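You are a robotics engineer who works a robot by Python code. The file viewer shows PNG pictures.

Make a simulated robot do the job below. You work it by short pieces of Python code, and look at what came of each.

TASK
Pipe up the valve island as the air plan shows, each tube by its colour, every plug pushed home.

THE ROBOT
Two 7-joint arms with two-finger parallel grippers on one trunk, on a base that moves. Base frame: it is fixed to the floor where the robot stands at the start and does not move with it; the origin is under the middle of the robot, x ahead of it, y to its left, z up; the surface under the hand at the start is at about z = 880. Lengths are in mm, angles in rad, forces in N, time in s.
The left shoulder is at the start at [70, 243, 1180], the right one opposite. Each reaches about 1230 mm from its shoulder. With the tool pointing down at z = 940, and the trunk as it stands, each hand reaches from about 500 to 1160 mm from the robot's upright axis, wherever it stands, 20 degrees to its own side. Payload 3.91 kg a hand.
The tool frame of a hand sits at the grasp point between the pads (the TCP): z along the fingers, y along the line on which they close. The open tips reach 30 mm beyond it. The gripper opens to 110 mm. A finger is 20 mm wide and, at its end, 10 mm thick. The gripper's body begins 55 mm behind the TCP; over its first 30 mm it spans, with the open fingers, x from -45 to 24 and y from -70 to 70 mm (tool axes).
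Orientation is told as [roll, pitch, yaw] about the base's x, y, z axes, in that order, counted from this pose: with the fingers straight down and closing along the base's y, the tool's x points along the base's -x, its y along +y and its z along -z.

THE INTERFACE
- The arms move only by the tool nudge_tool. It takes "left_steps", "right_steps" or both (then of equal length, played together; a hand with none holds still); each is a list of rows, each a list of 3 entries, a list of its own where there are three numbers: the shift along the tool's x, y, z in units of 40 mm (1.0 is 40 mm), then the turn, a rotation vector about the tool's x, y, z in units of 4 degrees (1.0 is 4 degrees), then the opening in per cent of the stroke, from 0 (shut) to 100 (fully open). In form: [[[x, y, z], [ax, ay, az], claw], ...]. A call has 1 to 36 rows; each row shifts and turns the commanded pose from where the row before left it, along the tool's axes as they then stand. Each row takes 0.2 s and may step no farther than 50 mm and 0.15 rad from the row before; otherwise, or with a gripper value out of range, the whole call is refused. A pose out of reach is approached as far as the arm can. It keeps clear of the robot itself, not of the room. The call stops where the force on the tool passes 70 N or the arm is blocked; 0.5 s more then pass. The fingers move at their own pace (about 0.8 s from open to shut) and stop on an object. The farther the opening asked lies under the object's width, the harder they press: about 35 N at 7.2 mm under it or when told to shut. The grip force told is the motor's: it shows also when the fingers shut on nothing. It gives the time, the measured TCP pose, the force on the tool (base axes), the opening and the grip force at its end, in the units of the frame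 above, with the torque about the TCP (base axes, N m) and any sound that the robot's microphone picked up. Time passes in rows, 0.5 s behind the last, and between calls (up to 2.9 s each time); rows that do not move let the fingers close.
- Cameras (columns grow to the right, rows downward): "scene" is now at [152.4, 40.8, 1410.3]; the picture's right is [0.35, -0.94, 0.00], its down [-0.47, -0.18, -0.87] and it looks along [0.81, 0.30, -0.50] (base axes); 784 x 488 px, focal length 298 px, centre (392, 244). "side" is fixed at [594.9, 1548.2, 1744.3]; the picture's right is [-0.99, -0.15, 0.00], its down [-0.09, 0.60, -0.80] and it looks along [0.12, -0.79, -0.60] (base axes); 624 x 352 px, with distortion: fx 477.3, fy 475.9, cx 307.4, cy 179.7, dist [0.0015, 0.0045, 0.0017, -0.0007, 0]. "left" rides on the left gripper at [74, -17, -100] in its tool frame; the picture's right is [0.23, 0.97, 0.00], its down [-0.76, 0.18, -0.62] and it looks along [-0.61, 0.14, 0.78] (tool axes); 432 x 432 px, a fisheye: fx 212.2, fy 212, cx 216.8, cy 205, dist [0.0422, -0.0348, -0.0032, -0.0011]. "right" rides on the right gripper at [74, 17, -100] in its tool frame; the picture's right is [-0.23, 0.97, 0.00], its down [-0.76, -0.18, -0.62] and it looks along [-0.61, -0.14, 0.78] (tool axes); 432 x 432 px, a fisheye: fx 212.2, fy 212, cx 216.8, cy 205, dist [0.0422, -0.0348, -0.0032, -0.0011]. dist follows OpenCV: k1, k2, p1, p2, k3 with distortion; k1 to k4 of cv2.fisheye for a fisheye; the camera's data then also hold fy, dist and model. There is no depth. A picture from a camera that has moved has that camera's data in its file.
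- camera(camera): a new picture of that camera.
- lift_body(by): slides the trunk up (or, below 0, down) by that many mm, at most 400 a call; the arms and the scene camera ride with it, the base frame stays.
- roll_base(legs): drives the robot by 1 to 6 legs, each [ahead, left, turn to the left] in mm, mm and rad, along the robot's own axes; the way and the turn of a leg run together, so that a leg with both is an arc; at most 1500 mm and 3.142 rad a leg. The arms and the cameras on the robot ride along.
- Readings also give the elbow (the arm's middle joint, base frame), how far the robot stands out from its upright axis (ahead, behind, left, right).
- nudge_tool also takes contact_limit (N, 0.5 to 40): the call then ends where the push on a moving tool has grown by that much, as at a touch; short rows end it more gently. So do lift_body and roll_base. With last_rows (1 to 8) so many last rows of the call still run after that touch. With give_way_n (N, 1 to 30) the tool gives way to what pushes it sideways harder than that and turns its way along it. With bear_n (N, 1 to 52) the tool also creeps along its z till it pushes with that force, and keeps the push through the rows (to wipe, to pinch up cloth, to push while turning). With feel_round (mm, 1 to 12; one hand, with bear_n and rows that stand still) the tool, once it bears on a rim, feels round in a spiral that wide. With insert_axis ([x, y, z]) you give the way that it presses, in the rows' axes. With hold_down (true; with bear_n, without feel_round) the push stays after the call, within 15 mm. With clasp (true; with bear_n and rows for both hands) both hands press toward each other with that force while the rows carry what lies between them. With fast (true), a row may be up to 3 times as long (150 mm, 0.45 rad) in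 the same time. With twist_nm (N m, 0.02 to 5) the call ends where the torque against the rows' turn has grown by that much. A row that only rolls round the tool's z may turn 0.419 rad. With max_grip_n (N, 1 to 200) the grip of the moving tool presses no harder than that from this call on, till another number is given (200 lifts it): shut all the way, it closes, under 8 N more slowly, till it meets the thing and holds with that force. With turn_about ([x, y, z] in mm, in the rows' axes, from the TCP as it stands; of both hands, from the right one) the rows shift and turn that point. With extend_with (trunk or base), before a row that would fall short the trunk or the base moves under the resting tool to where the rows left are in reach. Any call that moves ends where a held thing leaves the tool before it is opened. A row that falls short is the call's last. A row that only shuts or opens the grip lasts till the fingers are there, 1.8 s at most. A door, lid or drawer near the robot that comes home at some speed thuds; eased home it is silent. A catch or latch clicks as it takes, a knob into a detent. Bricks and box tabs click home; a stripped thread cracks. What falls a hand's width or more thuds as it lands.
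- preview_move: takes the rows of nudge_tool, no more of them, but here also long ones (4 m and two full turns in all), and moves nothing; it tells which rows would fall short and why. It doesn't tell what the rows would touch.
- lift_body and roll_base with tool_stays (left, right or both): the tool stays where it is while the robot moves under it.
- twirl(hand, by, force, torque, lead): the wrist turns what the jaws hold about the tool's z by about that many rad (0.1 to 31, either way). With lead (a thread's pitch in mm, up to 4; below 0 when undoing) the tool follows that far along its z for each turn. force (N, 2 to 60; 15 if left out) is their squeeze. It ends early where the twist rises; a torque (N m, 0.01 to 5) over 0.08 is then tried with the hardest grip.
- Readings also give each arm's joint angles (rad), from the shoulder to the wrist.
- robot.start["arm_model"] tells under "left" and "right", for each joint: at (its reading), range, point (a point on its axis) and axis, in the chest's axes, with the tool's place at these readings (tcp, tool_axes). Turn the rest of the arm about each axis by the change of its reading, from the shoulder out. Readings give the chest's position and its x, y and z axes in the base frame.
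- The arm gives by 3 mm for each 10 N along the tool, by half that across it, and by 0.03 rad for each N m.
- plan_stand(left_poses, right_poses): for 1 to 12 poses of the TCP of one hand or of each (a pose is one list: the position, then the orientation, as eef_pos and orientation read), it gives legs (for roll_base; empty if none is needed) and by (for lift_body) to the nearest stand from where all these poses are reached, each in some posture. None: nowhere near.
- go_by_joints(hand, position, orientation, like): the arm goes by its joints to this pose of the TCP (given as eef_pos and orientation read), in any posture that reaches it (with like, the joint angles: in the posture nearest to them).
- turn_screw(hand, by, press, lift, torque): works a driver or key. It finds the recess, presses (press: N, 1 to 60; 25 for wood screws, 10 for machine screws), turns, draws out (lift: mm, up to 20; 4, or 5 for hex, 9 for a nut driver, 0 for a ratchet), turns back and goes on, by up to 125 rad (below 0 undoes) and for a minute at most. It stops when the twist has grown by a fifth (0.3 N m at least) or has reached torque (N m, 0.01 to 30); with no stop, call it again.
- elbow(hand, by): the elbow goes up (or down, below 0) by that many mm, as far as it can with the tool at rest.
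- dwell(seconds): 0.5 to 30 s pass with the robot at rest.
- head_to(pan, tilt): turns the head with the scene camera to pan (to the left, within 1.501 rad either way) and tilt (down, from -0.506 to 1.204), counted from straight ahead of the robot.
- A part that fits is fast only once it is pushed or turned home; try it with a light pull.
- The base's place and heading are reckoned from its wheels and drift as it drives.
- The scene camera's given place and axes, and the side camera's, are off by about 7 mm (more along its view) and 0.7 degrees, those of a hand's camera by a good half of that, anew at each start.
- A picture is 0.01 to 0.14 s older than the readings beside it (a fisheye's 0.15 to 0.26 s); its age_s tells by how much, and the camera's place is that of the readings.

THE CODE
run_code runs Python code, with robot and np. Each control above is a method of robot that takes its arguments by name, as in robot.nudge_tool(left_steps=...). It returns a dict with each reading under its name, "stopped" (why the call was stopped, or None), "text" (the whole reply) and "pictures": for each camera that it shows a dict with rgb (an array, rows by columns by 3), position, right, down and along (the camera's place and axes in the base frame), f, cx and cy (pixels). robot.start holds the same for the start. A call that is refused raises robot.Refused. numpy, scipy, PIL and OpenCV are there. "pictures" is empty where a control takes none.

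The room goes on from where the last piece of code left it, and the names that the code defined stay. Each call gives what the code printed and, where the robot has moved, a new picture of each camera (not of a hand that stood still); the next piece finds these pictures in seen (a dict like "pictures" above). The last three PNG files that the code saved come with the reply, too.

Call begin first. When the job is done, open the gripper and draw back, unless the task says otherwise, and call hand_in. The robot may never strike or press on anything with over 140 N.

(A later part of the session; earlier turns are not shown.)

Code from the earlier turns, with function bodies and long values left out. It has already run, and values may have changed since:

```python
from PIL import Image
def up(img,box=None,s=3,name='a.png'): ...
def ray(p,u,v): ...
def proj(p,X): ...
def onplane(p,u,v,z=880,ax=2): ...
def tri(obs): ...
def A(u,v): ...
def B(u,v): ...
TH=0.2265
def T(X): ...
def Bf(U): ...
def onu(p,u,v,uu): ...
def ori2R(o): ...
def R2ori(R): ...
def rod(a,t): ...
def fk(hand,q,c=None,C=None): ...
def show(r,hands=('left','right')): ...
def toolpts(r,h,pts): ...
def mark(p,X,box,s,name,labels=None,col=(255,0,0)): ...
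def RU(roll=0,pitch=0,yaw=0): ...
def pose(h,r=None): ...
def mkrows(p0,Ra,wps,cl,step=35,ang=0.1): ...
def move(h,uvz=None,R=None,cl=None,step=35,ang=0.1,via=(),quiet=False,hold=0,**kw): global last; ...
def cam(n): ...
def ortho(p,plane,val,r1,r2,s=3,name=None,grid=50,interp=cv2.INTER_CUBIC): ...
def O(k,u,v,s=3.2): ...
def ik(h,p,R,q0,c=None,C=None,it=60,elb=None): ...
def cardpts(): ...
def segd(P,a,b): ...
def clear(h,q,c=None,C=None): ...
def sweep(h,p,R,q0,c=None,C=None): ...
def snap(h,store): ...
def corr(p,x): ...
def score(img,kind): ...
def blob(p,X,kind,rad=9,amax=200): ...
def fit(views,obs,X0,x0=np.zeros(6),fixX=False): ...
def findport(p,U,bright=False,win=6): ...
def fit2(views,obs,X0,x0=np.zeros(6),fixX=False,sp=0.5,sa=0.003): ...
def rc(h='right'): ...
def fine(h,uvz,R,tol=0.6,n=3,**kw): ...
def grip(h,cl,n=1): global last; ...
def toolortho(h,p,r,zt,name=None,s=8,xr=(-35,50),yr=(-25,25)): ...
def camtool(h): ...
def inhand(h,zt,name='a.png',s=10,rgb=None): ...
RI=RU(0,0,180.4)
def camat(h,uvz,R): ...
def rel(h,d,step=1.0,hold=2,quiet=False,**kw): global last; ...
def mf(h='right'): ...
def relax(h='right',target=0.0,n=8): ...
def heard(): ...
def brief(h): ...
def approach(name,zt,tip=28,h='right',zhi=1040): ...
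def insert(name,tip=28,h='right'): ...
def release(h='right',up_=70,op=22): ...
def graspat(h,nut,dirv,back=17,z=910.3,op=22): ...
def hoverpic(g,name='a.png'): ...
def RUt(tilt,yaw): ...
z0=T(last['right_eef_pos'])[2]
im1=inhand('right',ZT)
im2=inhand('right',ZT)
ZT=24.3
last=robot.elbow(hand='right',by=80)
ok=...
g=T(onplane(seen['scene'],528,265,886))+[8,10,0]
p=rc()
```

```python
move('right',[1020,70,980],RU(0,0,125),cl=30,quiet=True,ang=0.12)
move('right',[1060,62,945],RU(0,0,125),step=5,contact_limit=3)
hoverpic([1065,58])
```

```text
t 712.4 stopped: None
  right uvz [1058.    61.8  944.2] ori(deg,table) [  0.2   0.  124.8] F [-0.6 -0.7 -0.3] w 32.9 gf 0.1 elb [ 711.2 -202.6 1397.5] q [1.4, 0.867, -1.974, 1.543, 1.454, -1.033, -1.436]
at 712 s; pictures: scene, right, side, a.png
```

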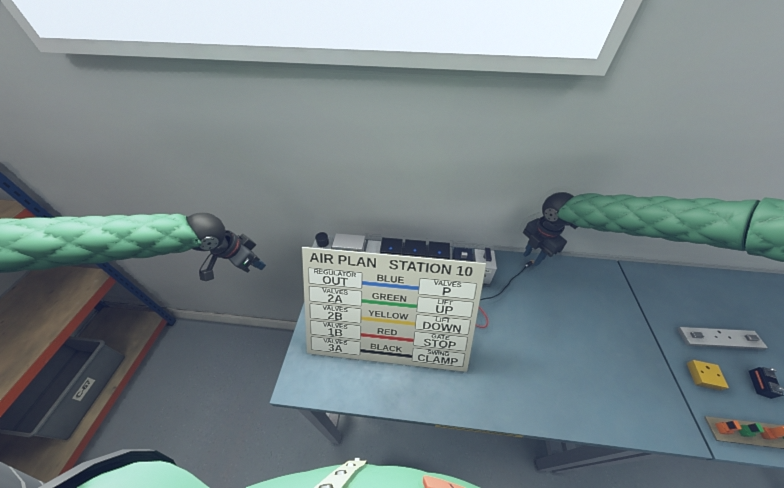

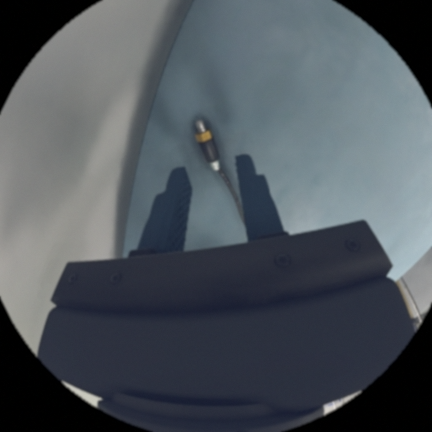

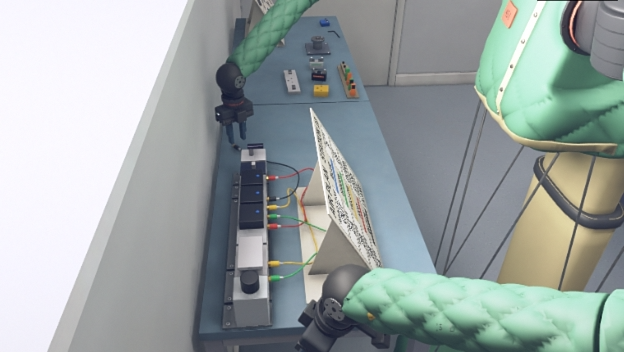

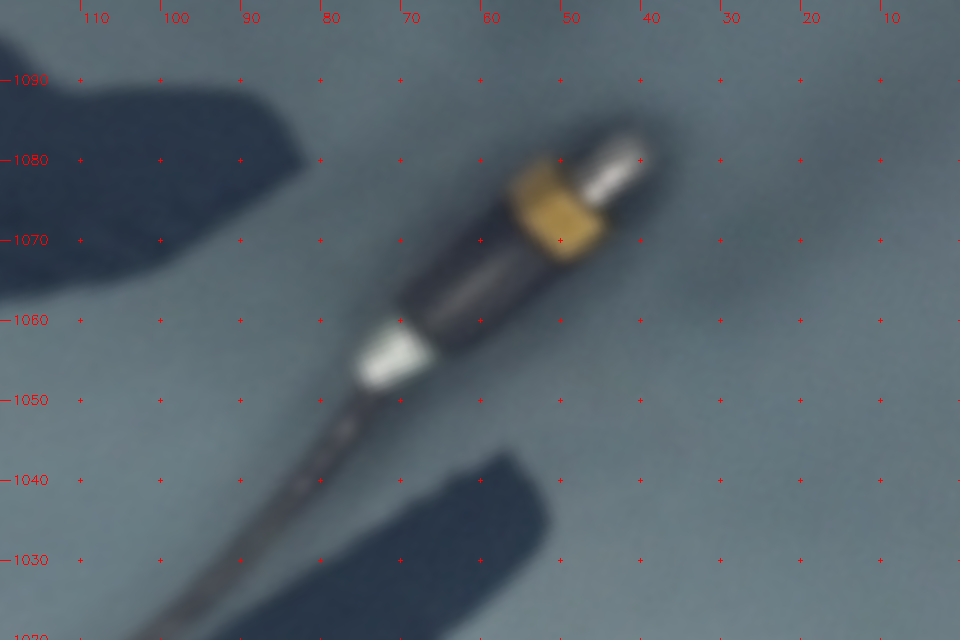

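```python
def graspc(h,c,yaw,z=910.3,op=23,zup=925):
    R=RU(0,0,yaw)
    move(h,[c[0],c[1],zup+8],R,cl=op,quiet=True,hold=3,step=4,contact_limit=3)
    if last['stopped']: return None
    move(h,[c[0],c[1],z+3],R,step=3,contact_limit=3)
    if last['stopped']: return None
    p=T(last[h+'_eef_pos']); e=np.array(c)-p[:2]
    rel(h,[0.7*e[0],0.7*e[1],z-p[2]],step=1,contact_limit=3); z0=T(last[h+'_eef_pos'])[2]
    grip(h,0,2)
    return max(23.4,(z0+T(last[h+'_eef_pos'])[2])/2-(z-24))
ZT=graspc('right',(1064.4,61),127); print(ZT)
if ZT:
    im1=inhand('right',ZT)
    move('right',[1020,70,960],RU(0,0,127),step=10,quiet=True)
    move('right',[920,100,1010],RU(0,0,150),step=15,quiet=True)
    move('right',[915,160,1045],RI,step=15,quiet=True)
    move('right',[926,223,1045],RI,step=15)
    im2=inhand('right',ZT); Image.fromarray(np.vstack([im1,im2])).save('a.png')
```

```text
t 716.1 stopped: None
  right uvz [1065.9   61.   913.7] ori(deg,table) [ -0.2  -0.3 127.2] F [ 0.3 -0.1 -1. ] w 25.9 gf 0.1 elb [ 717.4 -190.9 1377.9] q [1.354, 0.841, -1.965, 1.485, 1.454, -0.998, -1.503]
  uvz [1065.7   60.4  910.1] F [ 0.4 -0.4  2.3] w 25.8 STOP 
t 718.5 stopped: None
  right uvz [1065.8   60.2  910. ] ori(deg,table) [  0.1  -0.3 127.2] F [-0.5  0.2  1.1] w 11.4 gf 35.1 elb [ 716.3 -189.8 1377.7] q [1.349, 0.84, -1.963, 1.482, 1.452, -0.998, -1.504]
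23.75
t 725.6 stopped: None
  right uvz [ 926.2  222.  1044.9] ori(deg,table) [   0.1    0.2 -179.4] F [ 0.5  0.1 -0.7] w 11.4 gf 35.8 elb [ 719.4 -195.7 1443.2] q [1.494, 0.85, -1.983, 1.99, 1.307, -1.162, -1.937]
at 726 s; pictures: scene, right, side, a.png
```

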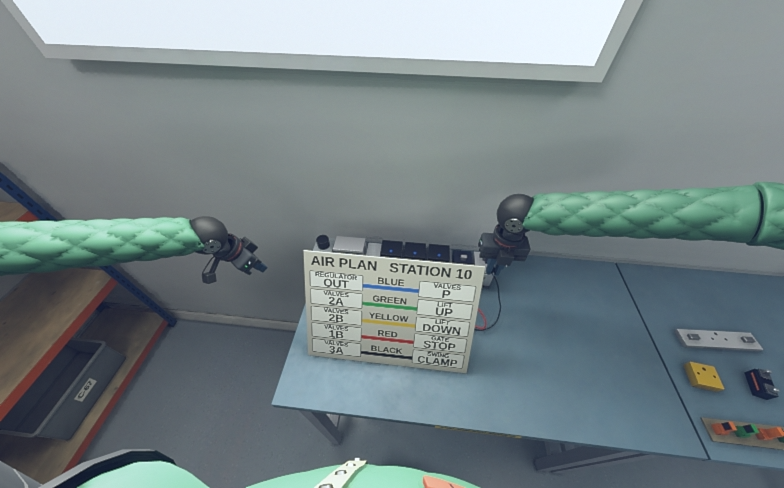

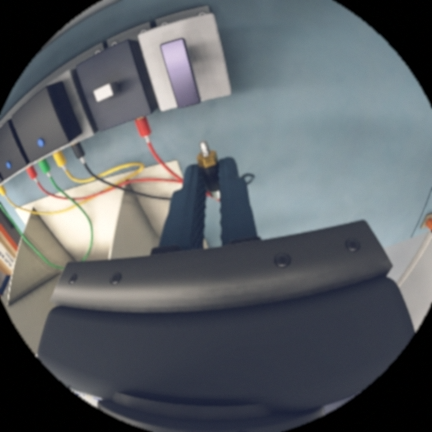

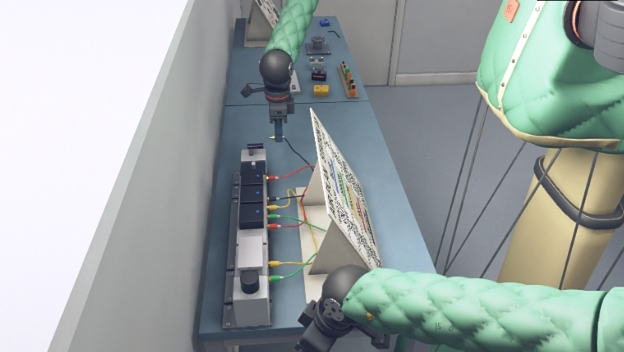

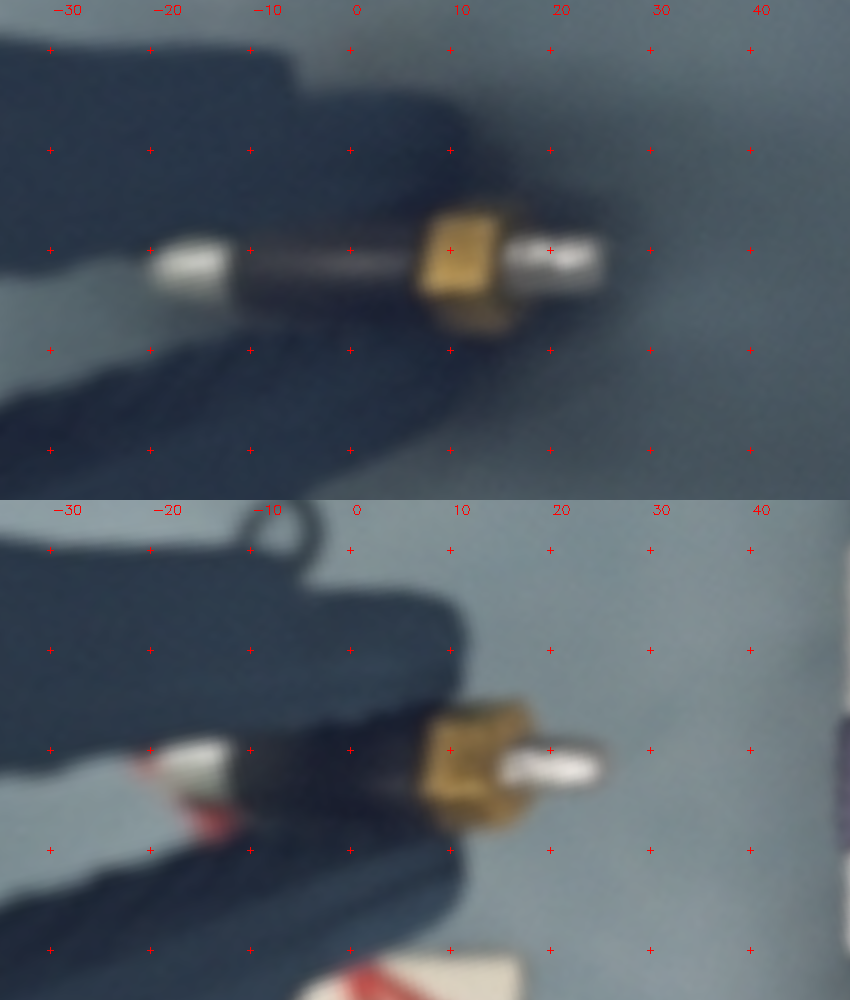

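```python
ok=approach('CLAMP',ZT+0.3,tip=26)
if ok: ok=insert('CLAMP',tip=26)
if ok: release()
```

```text
clear (np.float64(89.03453990421619), array([ 739.6, -185.6, 1445.5]))
t 730.3 stopped: None
  right uvz [931.  223.7 952. ] ori(deg,table) [   0.1    0.3 -179.3] F [-0.2 -0.6 -0.3] w 11.4 gf 34.6 elb [ 735.4 -170.2 1397.3] q [1.389, 0.789, -2.025, 1.874, 1.227, -1.061, -1.937]
clear (np.float64(57.80351724820645), array([ 747.1, -168.2, 1395.5]))
t 731.3 stopped: None
  right uvz [934.5 223.8 953.3] ori(deg,table) [   0.2    0.1 -179.9] F [ 0.7 -0.7 -0.2] w 11.4 gf 35.1 elb [ 738.3 -169.5 1398.9] q [1.389, 0.787, -2.021, 1.871, 1.234, -1.066, -1.932]
  uvz [942.2 224.5 952.5] F [-0.2 -0.9  0.4] w 11.3 STOP 
  uvz [942.3 224.2 952.6] F [-3.4  2.7 -2.3] w 11.3  
  uvz [942.5 224.4 952.5] F [-3.6  0.8  0.2] w 11.3  
  uvz [944.4 224.3 952. ] F [-6.4 -0.7  1.2] w 11.3  
  uvz [945.3 225.6 951.2] F [-7.5 -0.3  1.3] w 11.3  
  uvz [945.5 225.6 951.3] F [-8.8 -1.  -0.5] w 11.3  
  uvz [948.8 225.5 951.9] F [-10.5  -1.4   2.5] w 11.3  
  uvz [949.3 225.4 951.9] F [-9.1 -0.8  1.8] w 11.3  HEARD snap
  uvz [949.6 224.9 952.2] F [-8.9 -0.4 -0.5] w 11.3  
  uvz [950.1 225.5 951.9] F [-11.9   1.9  -2. ] w 11.3  
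  uvz [950.1 225.5 951.9] F [-14.9   1.1   0.5] w 11.3  
  uvz [950.2 225.6 952. ] F [-18.1   0.7   1.3] w 11.3  
snapped True depth 8.431282955218194
  uvz [950.  225.6 951.8] F [-3.5  1.1 -4. ] w 11.3  
  uvz [949.9 225.6 951.7] F [-0.2 -2.  -2.2] w 11.3  
  uvz [949.8 225.7 951.6] F [-1.3 -0.9  0.1] w 11.3  
pull
  uvz [949.8 225.7 951.6] F [ 5.9 -1.1 -3. ] w 11.3  
  uvz [949.7 225.6 951.5] F [ 5.6  0.7 -0.8] w 11.3  
back
  uvz [949.8 225.6 951.6] F [-0.6  0.8  0.6] w 11.3  
t 756.7 stopped: None
  right uvz [950.2 225.5 951.5] ori(deg,table) [   0.1    0.1 -179.8] F [0.2 0.1 0.6] w 24.5 gf 0.1 elb [ 742.2 -164.  1398.3] q [1.384, 0.775, -2.005, 1.833, 1.253, -1.068, -1.963]
t 759.9 stopped: None
  right uvz [ 946.3  223.7 1023.3] ori(deg,table) [   0.1    0.1 -179.8] F [ 0.2  0.5 -0.2] w 24.5 gf 0.0 elb [ 732.3 -181.8 1431.7] q [1.464, 0.82, -1.977, 1.922, 1.309, -1.143, -1.96]
at 760 s; pictures: scene, right, side
```

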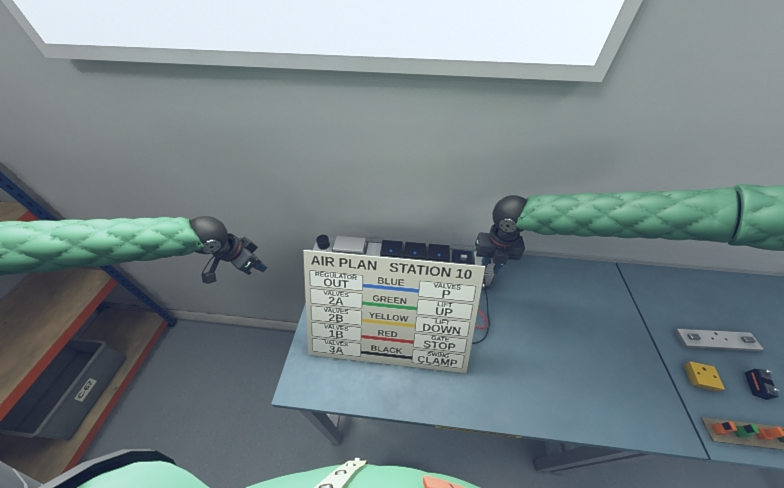

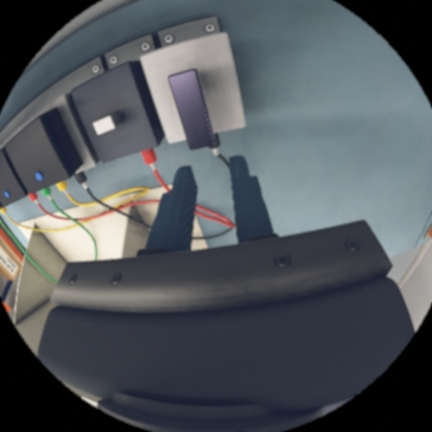

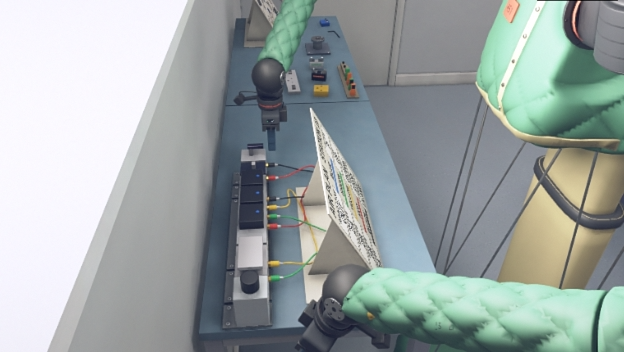

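```python
move('right',[930,150,1150],RU(0,0,150),quiet=True)
move('right',[740,20,1230],RU(0,0,20),ang=0.14)
move('left',[860,920,1200],RU(0,0,0),quiet=True)
move('left',[700,850,1230],RU(0,0,0))
last=robot.head_to(pan=1.5,tilt=0.7); a=cam('scene')['rgb']
last=robot.head_to(pan=-1.5,tilt=0.7); b=cam('scene')['rgb']
Image.fromarray(np.hstack([a,b])).save('a.png')
last=robot.head_to(pan=0,tilt=0.7)
```

```text
t 766.6 stopped: None
  right uvz [ 740.8   19.6 1229.8] ori(deg,table) [ 0.  -0.2 19.9] F [ 0.5 -0.9  0.1] w 24.5 gf 0.1 elb [ 402.  -351.1 1488.1] q [1.588, 1.532, -1.768, 2.429, 1.429, -1.449, 0.567]
t 770.5 stopped: None
  left uvz [ 699.8  850.6 1229.4] ori(deg,table) [0.2 0.2 0.1] F [1.1 0.3 0.2] w 0.2 gf 27.3 elb [ 355.6 1215.3 1476.2] q [1.532, 1.592, -1.7, 2.489, 1.435, -1.47, 0.895]
at 777 s; pictures: scene, right, left, side, a.png
```

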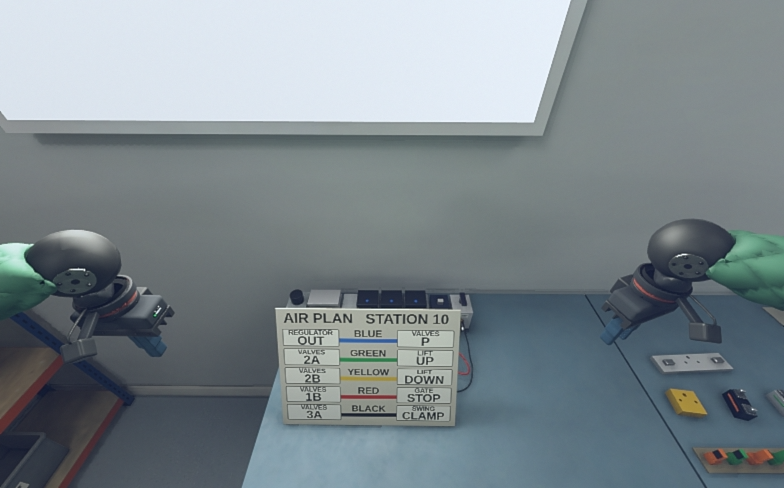

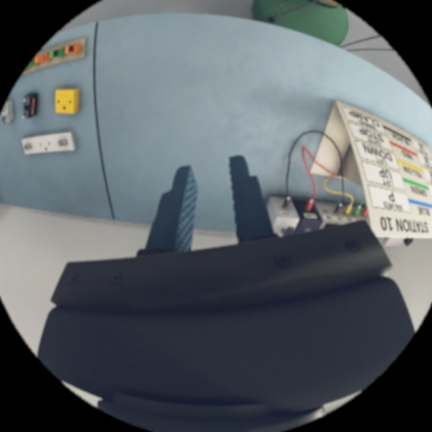

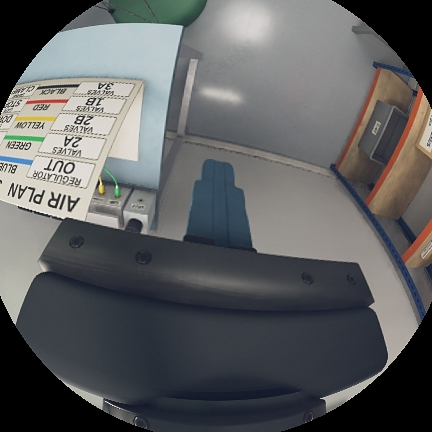

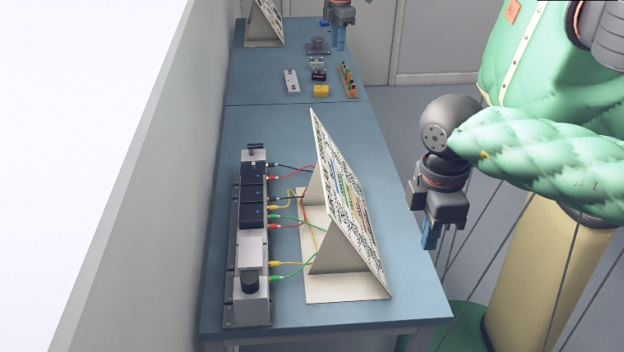

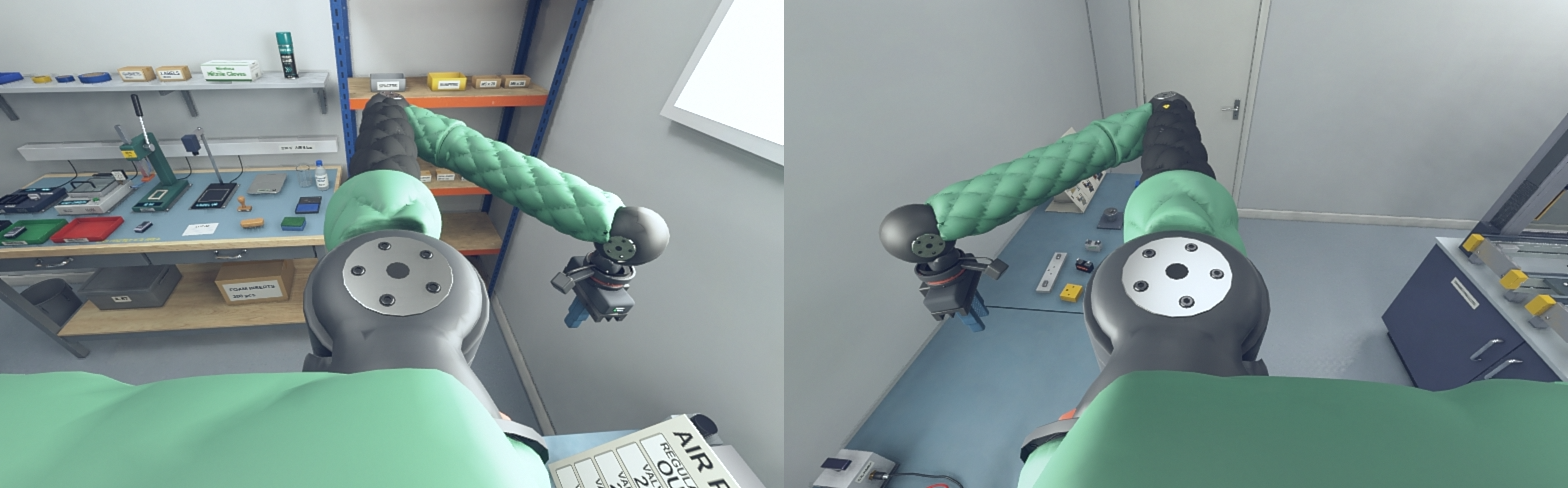

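```python
def base(): 
    b=last['robot x, y, heading']; return T([b[0],b[1],0])[:2],b[2]-TH
def rollto(u,v,hd=None,**kw):
    global last
    (bu,bv),h=base(); d=np.array([u-bu,v-bv]); c,s=np.cos(h),np.sin(h)
    legs=[[c*d[0]+s*d[1],-s*d[0]+c*d[1],0]]
    if hd is not None and abs(hd-h)>0.003: legs.append([0,0,hd-h])
    last=robot.roll_base(legs=legs,**kw); print('base',base(),last['stopped'])
HOME=base(); print(HOME)
rollto(-120,230)
for d in (-400,-300):
    last=robot.lift_body(by=d); print(last['stopped'],last['trunk travel left (down, up)'])
last=robot.head_to(pan=0,tilt=0.45); show(last)
up(cam('scene')['rgb'],(180,120,660,420),3,'a.png')
```

```text
(array([267.8, 429. ]), 0.005500000000000005)
base (array([-118.7,  232. ]), 0.013499999999999984) None
None [-529.0, 411.0]
None [-229.0, 711.0]
t 791.5 stopped: None
  left uvz [311.5 653.3 530.8] ori(deg,table) [-0.1  0.3  0.2] F [-0.2 -0.3  0.7] w 0.2 gf 26.9 elb [ -27.7 1017.   780.2] q [1.508, 1.588, -1.674, 2.485, 1.44, -1.47, 0.894]
  right uvz [ 355.  -178.4  528.5] ori(deg,table) [-0.1 -0.1 20.1] F [0.4 0.1 0.5] w 24.5 gf 0.0 elb [  19.2 -547.1  776.4] q [1.585, 1.527, -1.742, 2.424, 1.449, -1.463, 0.565]
at 791 s; pictures: scene, right, left, side, a.png
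```

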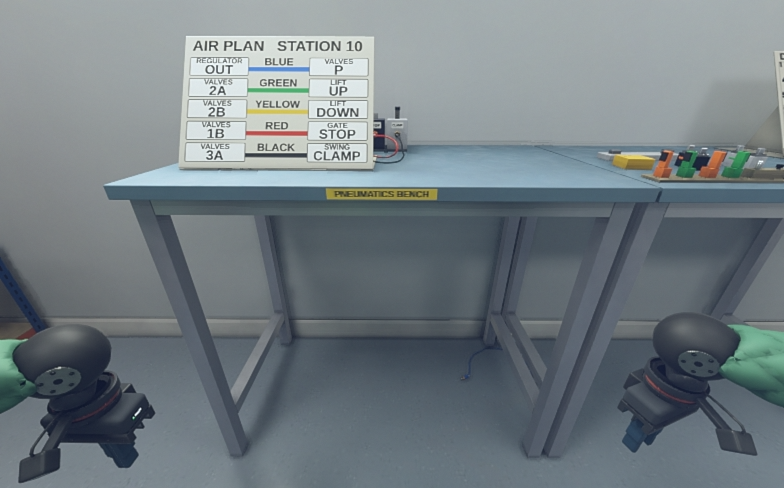

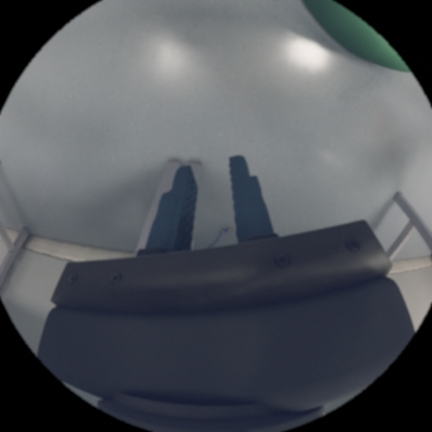

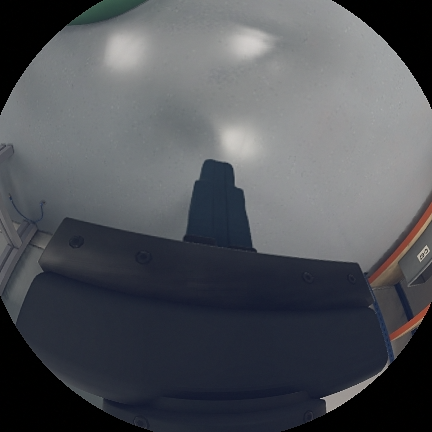

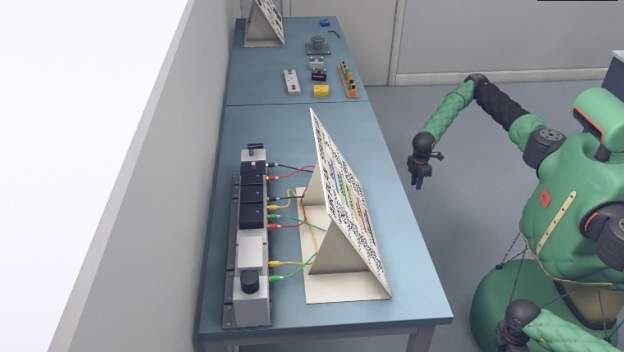

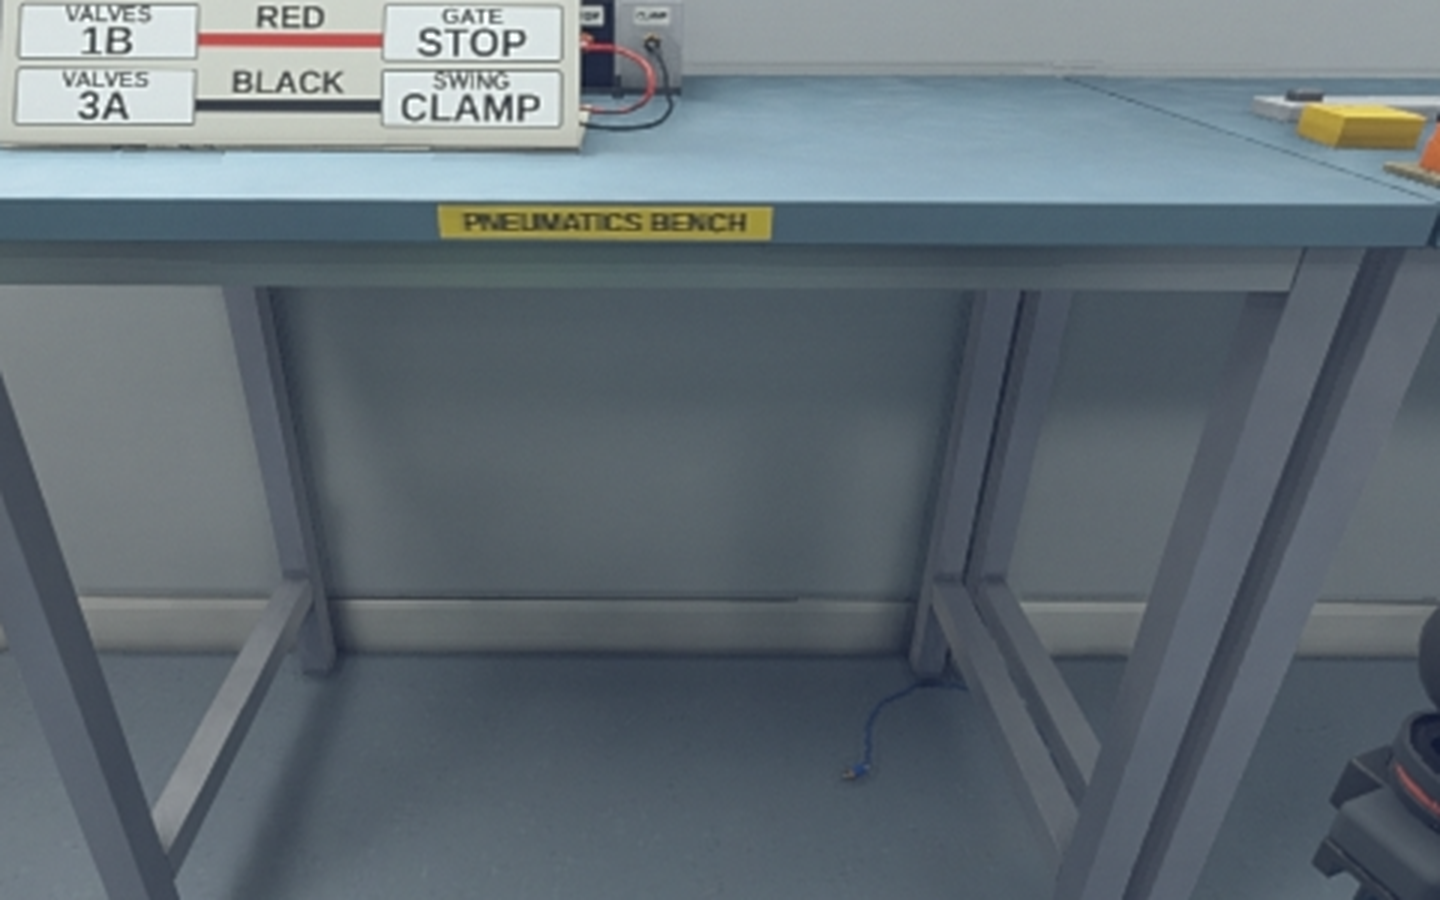

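```python
s3=seen['scene']
def Z(u,v): return (s3,180+u/3,120+v/3)
print('plug',T(onplane(*Z(858,771),z=7)),'tip',T(onplane(*Z(841,780),z=7)),'bend',T(onplane(*Z(880,705),z=2)),T(onplane(*Z(935,682),z=2)),T(onplane(*Z(965,689),z=2)))
print('back R leg',T(onplane(*Z(912,675),z=0)),'back L leg',T(onplane(*Z(334,671),z=0)))
print('front R leg',T(onplane(s3,526,457,0)),T(onplane(s3,540,457,0)),'front L leg',T(onplane(s3,243,456,0)),T(onplane(s3,231,456,0)))
print('apron bottom',onu(*Z(700,288),585),'top front',onu(*Z(700,203),565),onu(*Z(700,242),565))
print('rail',onu(*Z(935,585),1060),onu(*Z(1070,830),630))
print(T(s3['position']),T(last['chest position']))
```

```text
plug [884.4 -59.3   7. ] tip [869.8 -33.5   7. ] bend [1005. -118.    2.] [1051.2 -212.3    2. ] [1037.5 -253.4    2. ]
back R leg [1067.2 -182.     0. ] back L leg [1066.8  709.8    0. ]
front R leg [ 589.5 -187.1    0. ] [ 589.9 -231.5    0. ] front L leg [583.6 711.8   0. ] [583.3 750.    0. ]
apron bottom [585.  195.9 813.5] top front [565.  198.9 875.8] [565.  198.2 851.3]
rail [1060.  -188.8  180.3] [ 630.  -189.2  230. ]
[  33.6  232.5 1021. ] [-116.2  230.7  783.5]
at 791 s; pictures: none, as the robot has not moved
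```

```python
last=robot.lift_body(by=-195); print(last['stopped'],last['trunk travel left (down, up)'])
rollto(-120,-80,0.0)
rollto(40,-80); show(last)
last=robot.head_to(pan=0,tilt=0.55)
p0,Ra=pose('left')
rows=mkrows(p0,Ra,[(Bf([700,150,200]),RU(0,0,-30)),(Bf([884,-59,110]),RU(0,0,-60)),(Bf([884,-59,30]),RU(0,0,-60))],30,step=60,ang=0.2)
print(robot.preview_move(left_steps=rows)['text'])
for U in ([700,150,200],[884,-59,30]):
    q,e=ik('left',Bf(U),RU(0,0,-60),last['left_joint angles']); print(np.round(q,2).tolist(),e,T(fk('left',q)[2])[[1,3,5]])
```

```text
None [-34.0, 906.0]
base (array([-120.2,  -76.9]), 0.00849999999999998) None
base (array([ 44.4, -84.7]), 0.00949999999999998) None
t 798.5 stopped: None
  left uvz [477.9 336.3 334.7] ori(deg,table) [0.  0.3 0. ] F [-0.2 -0.1  0.1] w 0.2 gf 27.5 elb [133.8 702.2 583.6] q [1.518, 1.587, -1.684, 2.484, 1.44, -1.47, 0.894]
  right uvz [ 518.6 -492.8  334.1] ori(deg,table) [-0.  -0.2 20. ] F [-0.1  0.7  0.2] w 24.5 gf 0.2 elb [ 183.8 -862.6  581.6] q [1.606, 1.525, -1.765, 2.423, 1.449, -1.461, 0.565]
every row is in reach
[1.42, 0.92, -1.78, 2.02, 1.34, -1.31, 0.08] 6.743073360150217e-05 [[114.1 158.2 589.7]
 [462.1 569.  526.8]
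 [700.  150.  391. ]]
[1.27, 0.34, -1.81, 1.27, 1.38, -1.17, -0.04] 1.1567773361370671e-07 [[114.1 158.2 589.7]
 [608.5 306.4 423.9]
 [884.  -59.  221. ]]
at 800 s; pictures: scene, right, left, side
```

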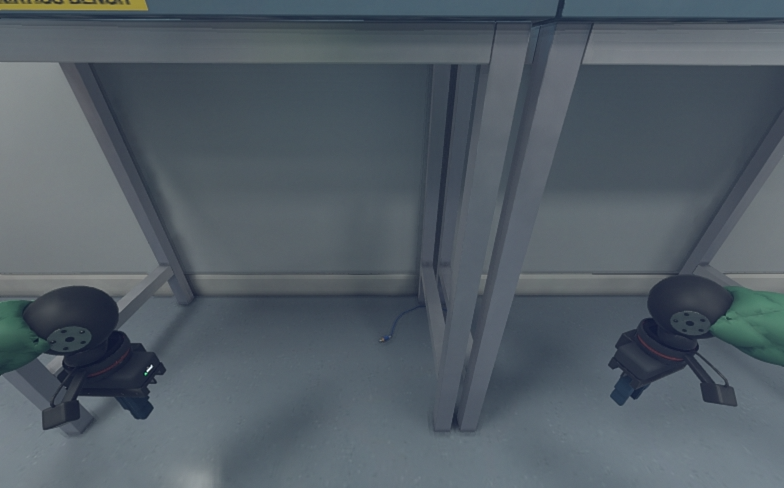

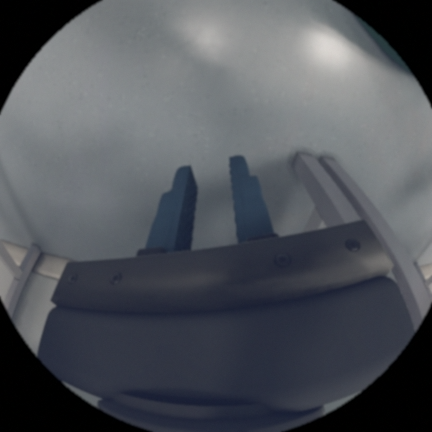

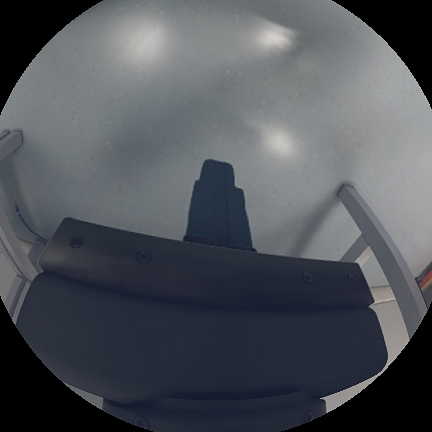

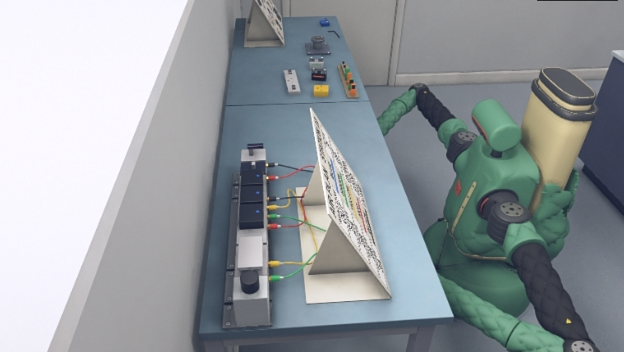

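```python
g=T(onplane(seen['scene'],385,340,7)); print(g)
move('left',[640,170,240],RU(0,0,-20),cl=40,step=25)
move('left',[800,20,170],RU(0,0,-45),step=20)
move('left',[870,-35,130],RU(0,0,-55),step=15)
p=rc('left'); ortho(p,'z',7,(-400,60),(780,1130),2.5,'a.png',grid=50)
ortho(p,'z',7,(-110,10),(840,930),8,'b.png',grid=10)
```

```text
[884.9 -54.8   7. ]
t 803.0 stopped: None
  left uvz [642.4 170.9 239.8] ori(deg,table) [  0.    0.  -19.9] F [-0.2  0.   0.3] w 44.2 gf 0.0 elb [416.5 608.2 540.9] q [1.428, 1.031, -1.737, 2.178, 1.337, -1.375, 0.82]
t 805.9 stopped: None
  left uvz [798.8  19.9 170. ] ori(deg,table) [  0.2   0.2 -45.1] F [-0.5 -0.2  0. ] w 44.2 gf 0.2 elb [565.2 442.3 496.7] q [1.384, 0.613, -1.749, 1.726, 1.361, -1.314, 0.36]
t 807.8 stopped: None
  left uvz [868.9 -35.4 131.9] ori(deg,table) [ -0.3  -0.1 -55.3] F [-0.7 -0.4  0. ] w 44.2 gf 0.1 elb [602.9 364.6 471.5] q [1.353, 0.449, -1.745, 1.47, 1.395, -1.278, 0.093]
at 808 s; pictures: scene, left, side, a.png, b.png
```

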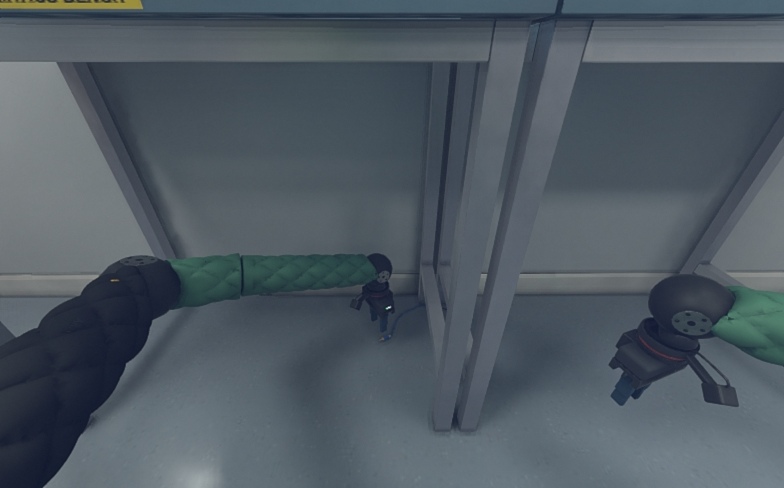

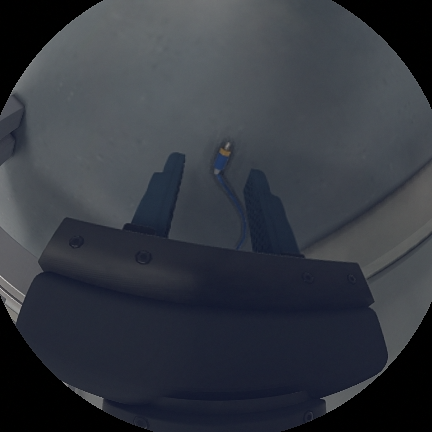

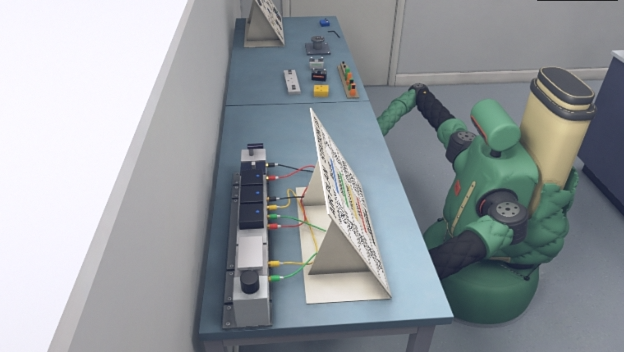

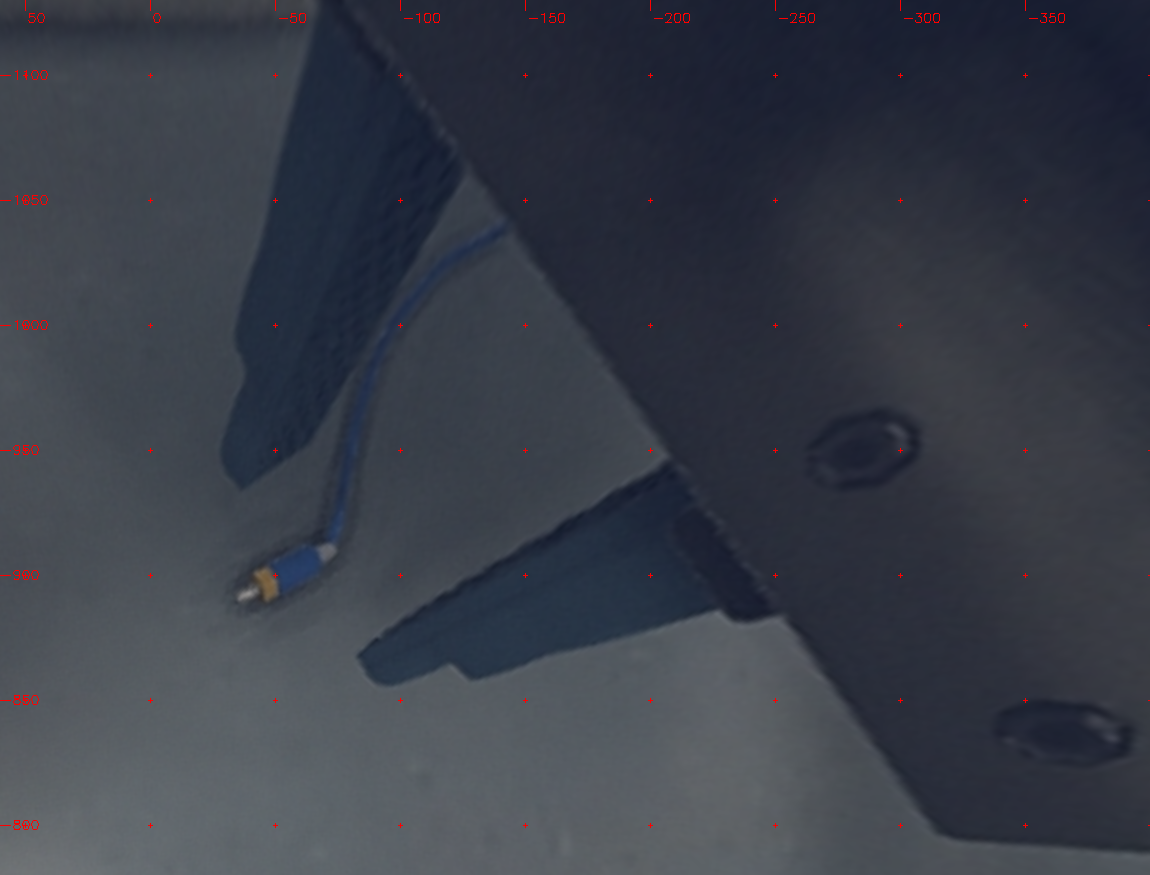

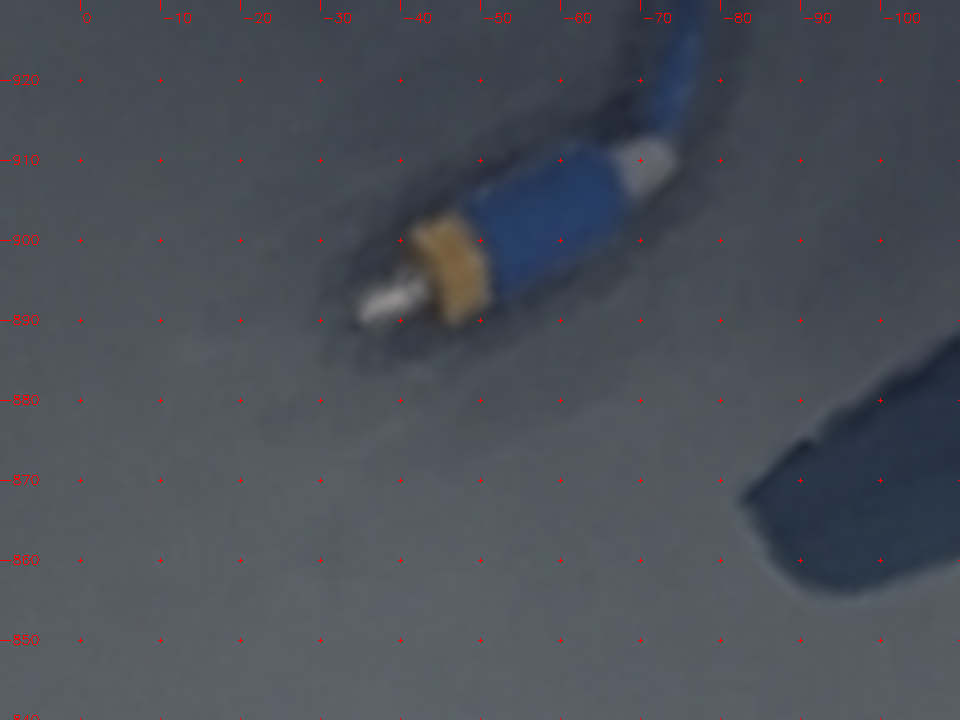

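```python
RF=RU(0,0,-63)
move('left',[901.6,-55.5,65],RF,cl=26,step=12,hold=2)
p=rc('left'); a=ortho(p,'z',7,(-100,-10),(860,940),8,grid=10)
Image.fromarray(a).save('a.png')
```

```text
t 809.7 stopped: None
  left uvz [904.5 -56.2  63.6] ori(deg,table) [  0.1   0.  -62.8] F [0.2 0.6 0.2] w 28.9 gf 0.0 elb [609.6 309.8 438. ] q [1.292, 0.346, -1.766, 1.278, 1.384, -1.216, -0.113]
at 810 s; pictures: scene, left, side, a.png
```

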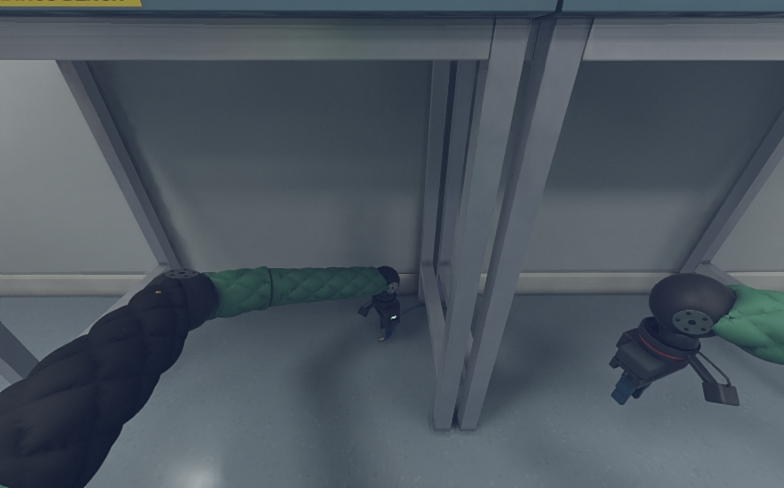

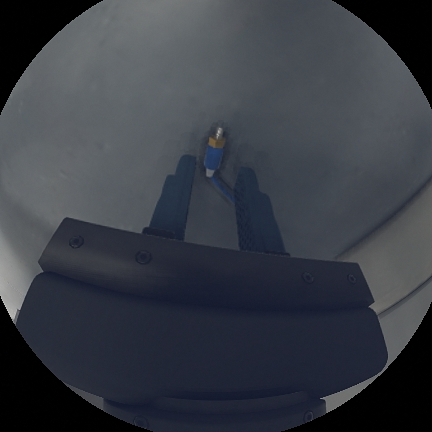

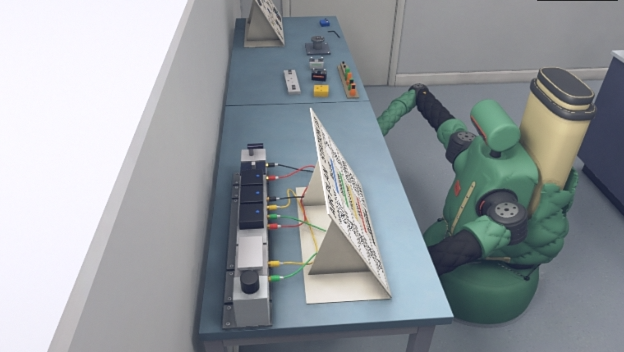

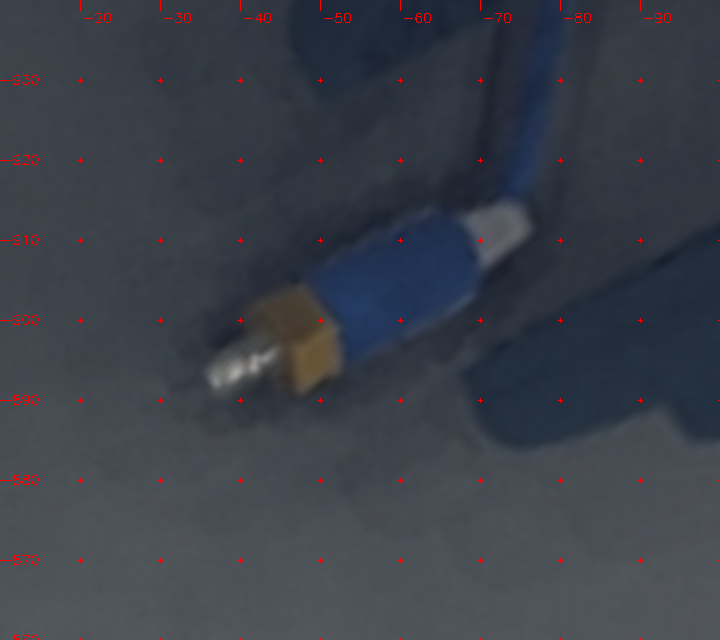

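```python
move('left',[903,-57.5,42],RF,step=4,contact_limit=3)
move('left',[903,-57.5,26],RF,step=1.5,contact_limit=3)
grip('left',0,2)
im1=inhand('left',23.5)
if last['left_gripper_width']>9:
    move('left',[880,-30,70],RF,step=6,contact_limit=4)
    if not last['stopped']: move('left',[740,170,100],RU(0,0,-55),step=8,contact_limit=4)
im2=inhand('left',23.5); Image.fromarray(np.vstack([im1,im2])).save('a.png')
up(cam('scene')['rgb'],(220,220,520,440),4,'b.png')
```

```text
t 811.4 stopped: None
  left uvz [902.2 -57.1  42.2] ori(deg,table) [  0.1   0.  -62.8] F [-0.9  0.   0.5] w 28.9 gf 0.1 elb [611.  305.5 424.2] q [1.267, 0.335, -1.766, 1.253, 1.37, -1.199, -0.12]
t 813.9 stopped: stopped in row 10 (left hand): the force on the tool changed by as much as was asked; the commanded pose now lies on the row's line, as far along as the tool got
  left uvz [902.9 -58.1  30. ] ori(deg,table) [ -0.1   0.1 -63.2] F [-0.3  0.6  2.4] w 28.9 gf 0.1 elb [608.  298.3 419.3] q [1.26, 0.325, -1.78, 1.23, 1.375, -1.183, -0.138]
t 814.9 stopped: None
  left uvz [903.2 -58.   30. ] ori(deg,table) [ -0.1   0.2 -63.2] F [ 0.1 -0.6  1.7] w 11.7 gf 34.7 elb [610.2 299.6 420.4] q [1.26, 0.323, -1.778, 1.229, 1.375, -1.185, -0.14]
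t 817.9 stopped: None
  left uvz [879.1 -29.8  70.5] ori(deg,table) [ -0.2  -0.3 -62.9] F [-0.1  0.6 -0.5] w 11.7 gf 35.1 elb [599.2 351.1 442.1] q [1.295, 0.421, -1.763, 1.381, 1.367, -1.218, -0.086]
t 828.4 stopped: None
  left uvz [741.4 170.1 102. ] ori(deg,table) [  0.5   0.3 -55.2] F [-0.1 -0.3 -0.5] w 11.7 gf 34.6 elb [473.9 546.4 489.3] q [1.321, 0.864, -1.819, 1.838, 1.269, -1.201, 0.08]
at 828 s; pictures: scene, left, side, a.png, b.png
```

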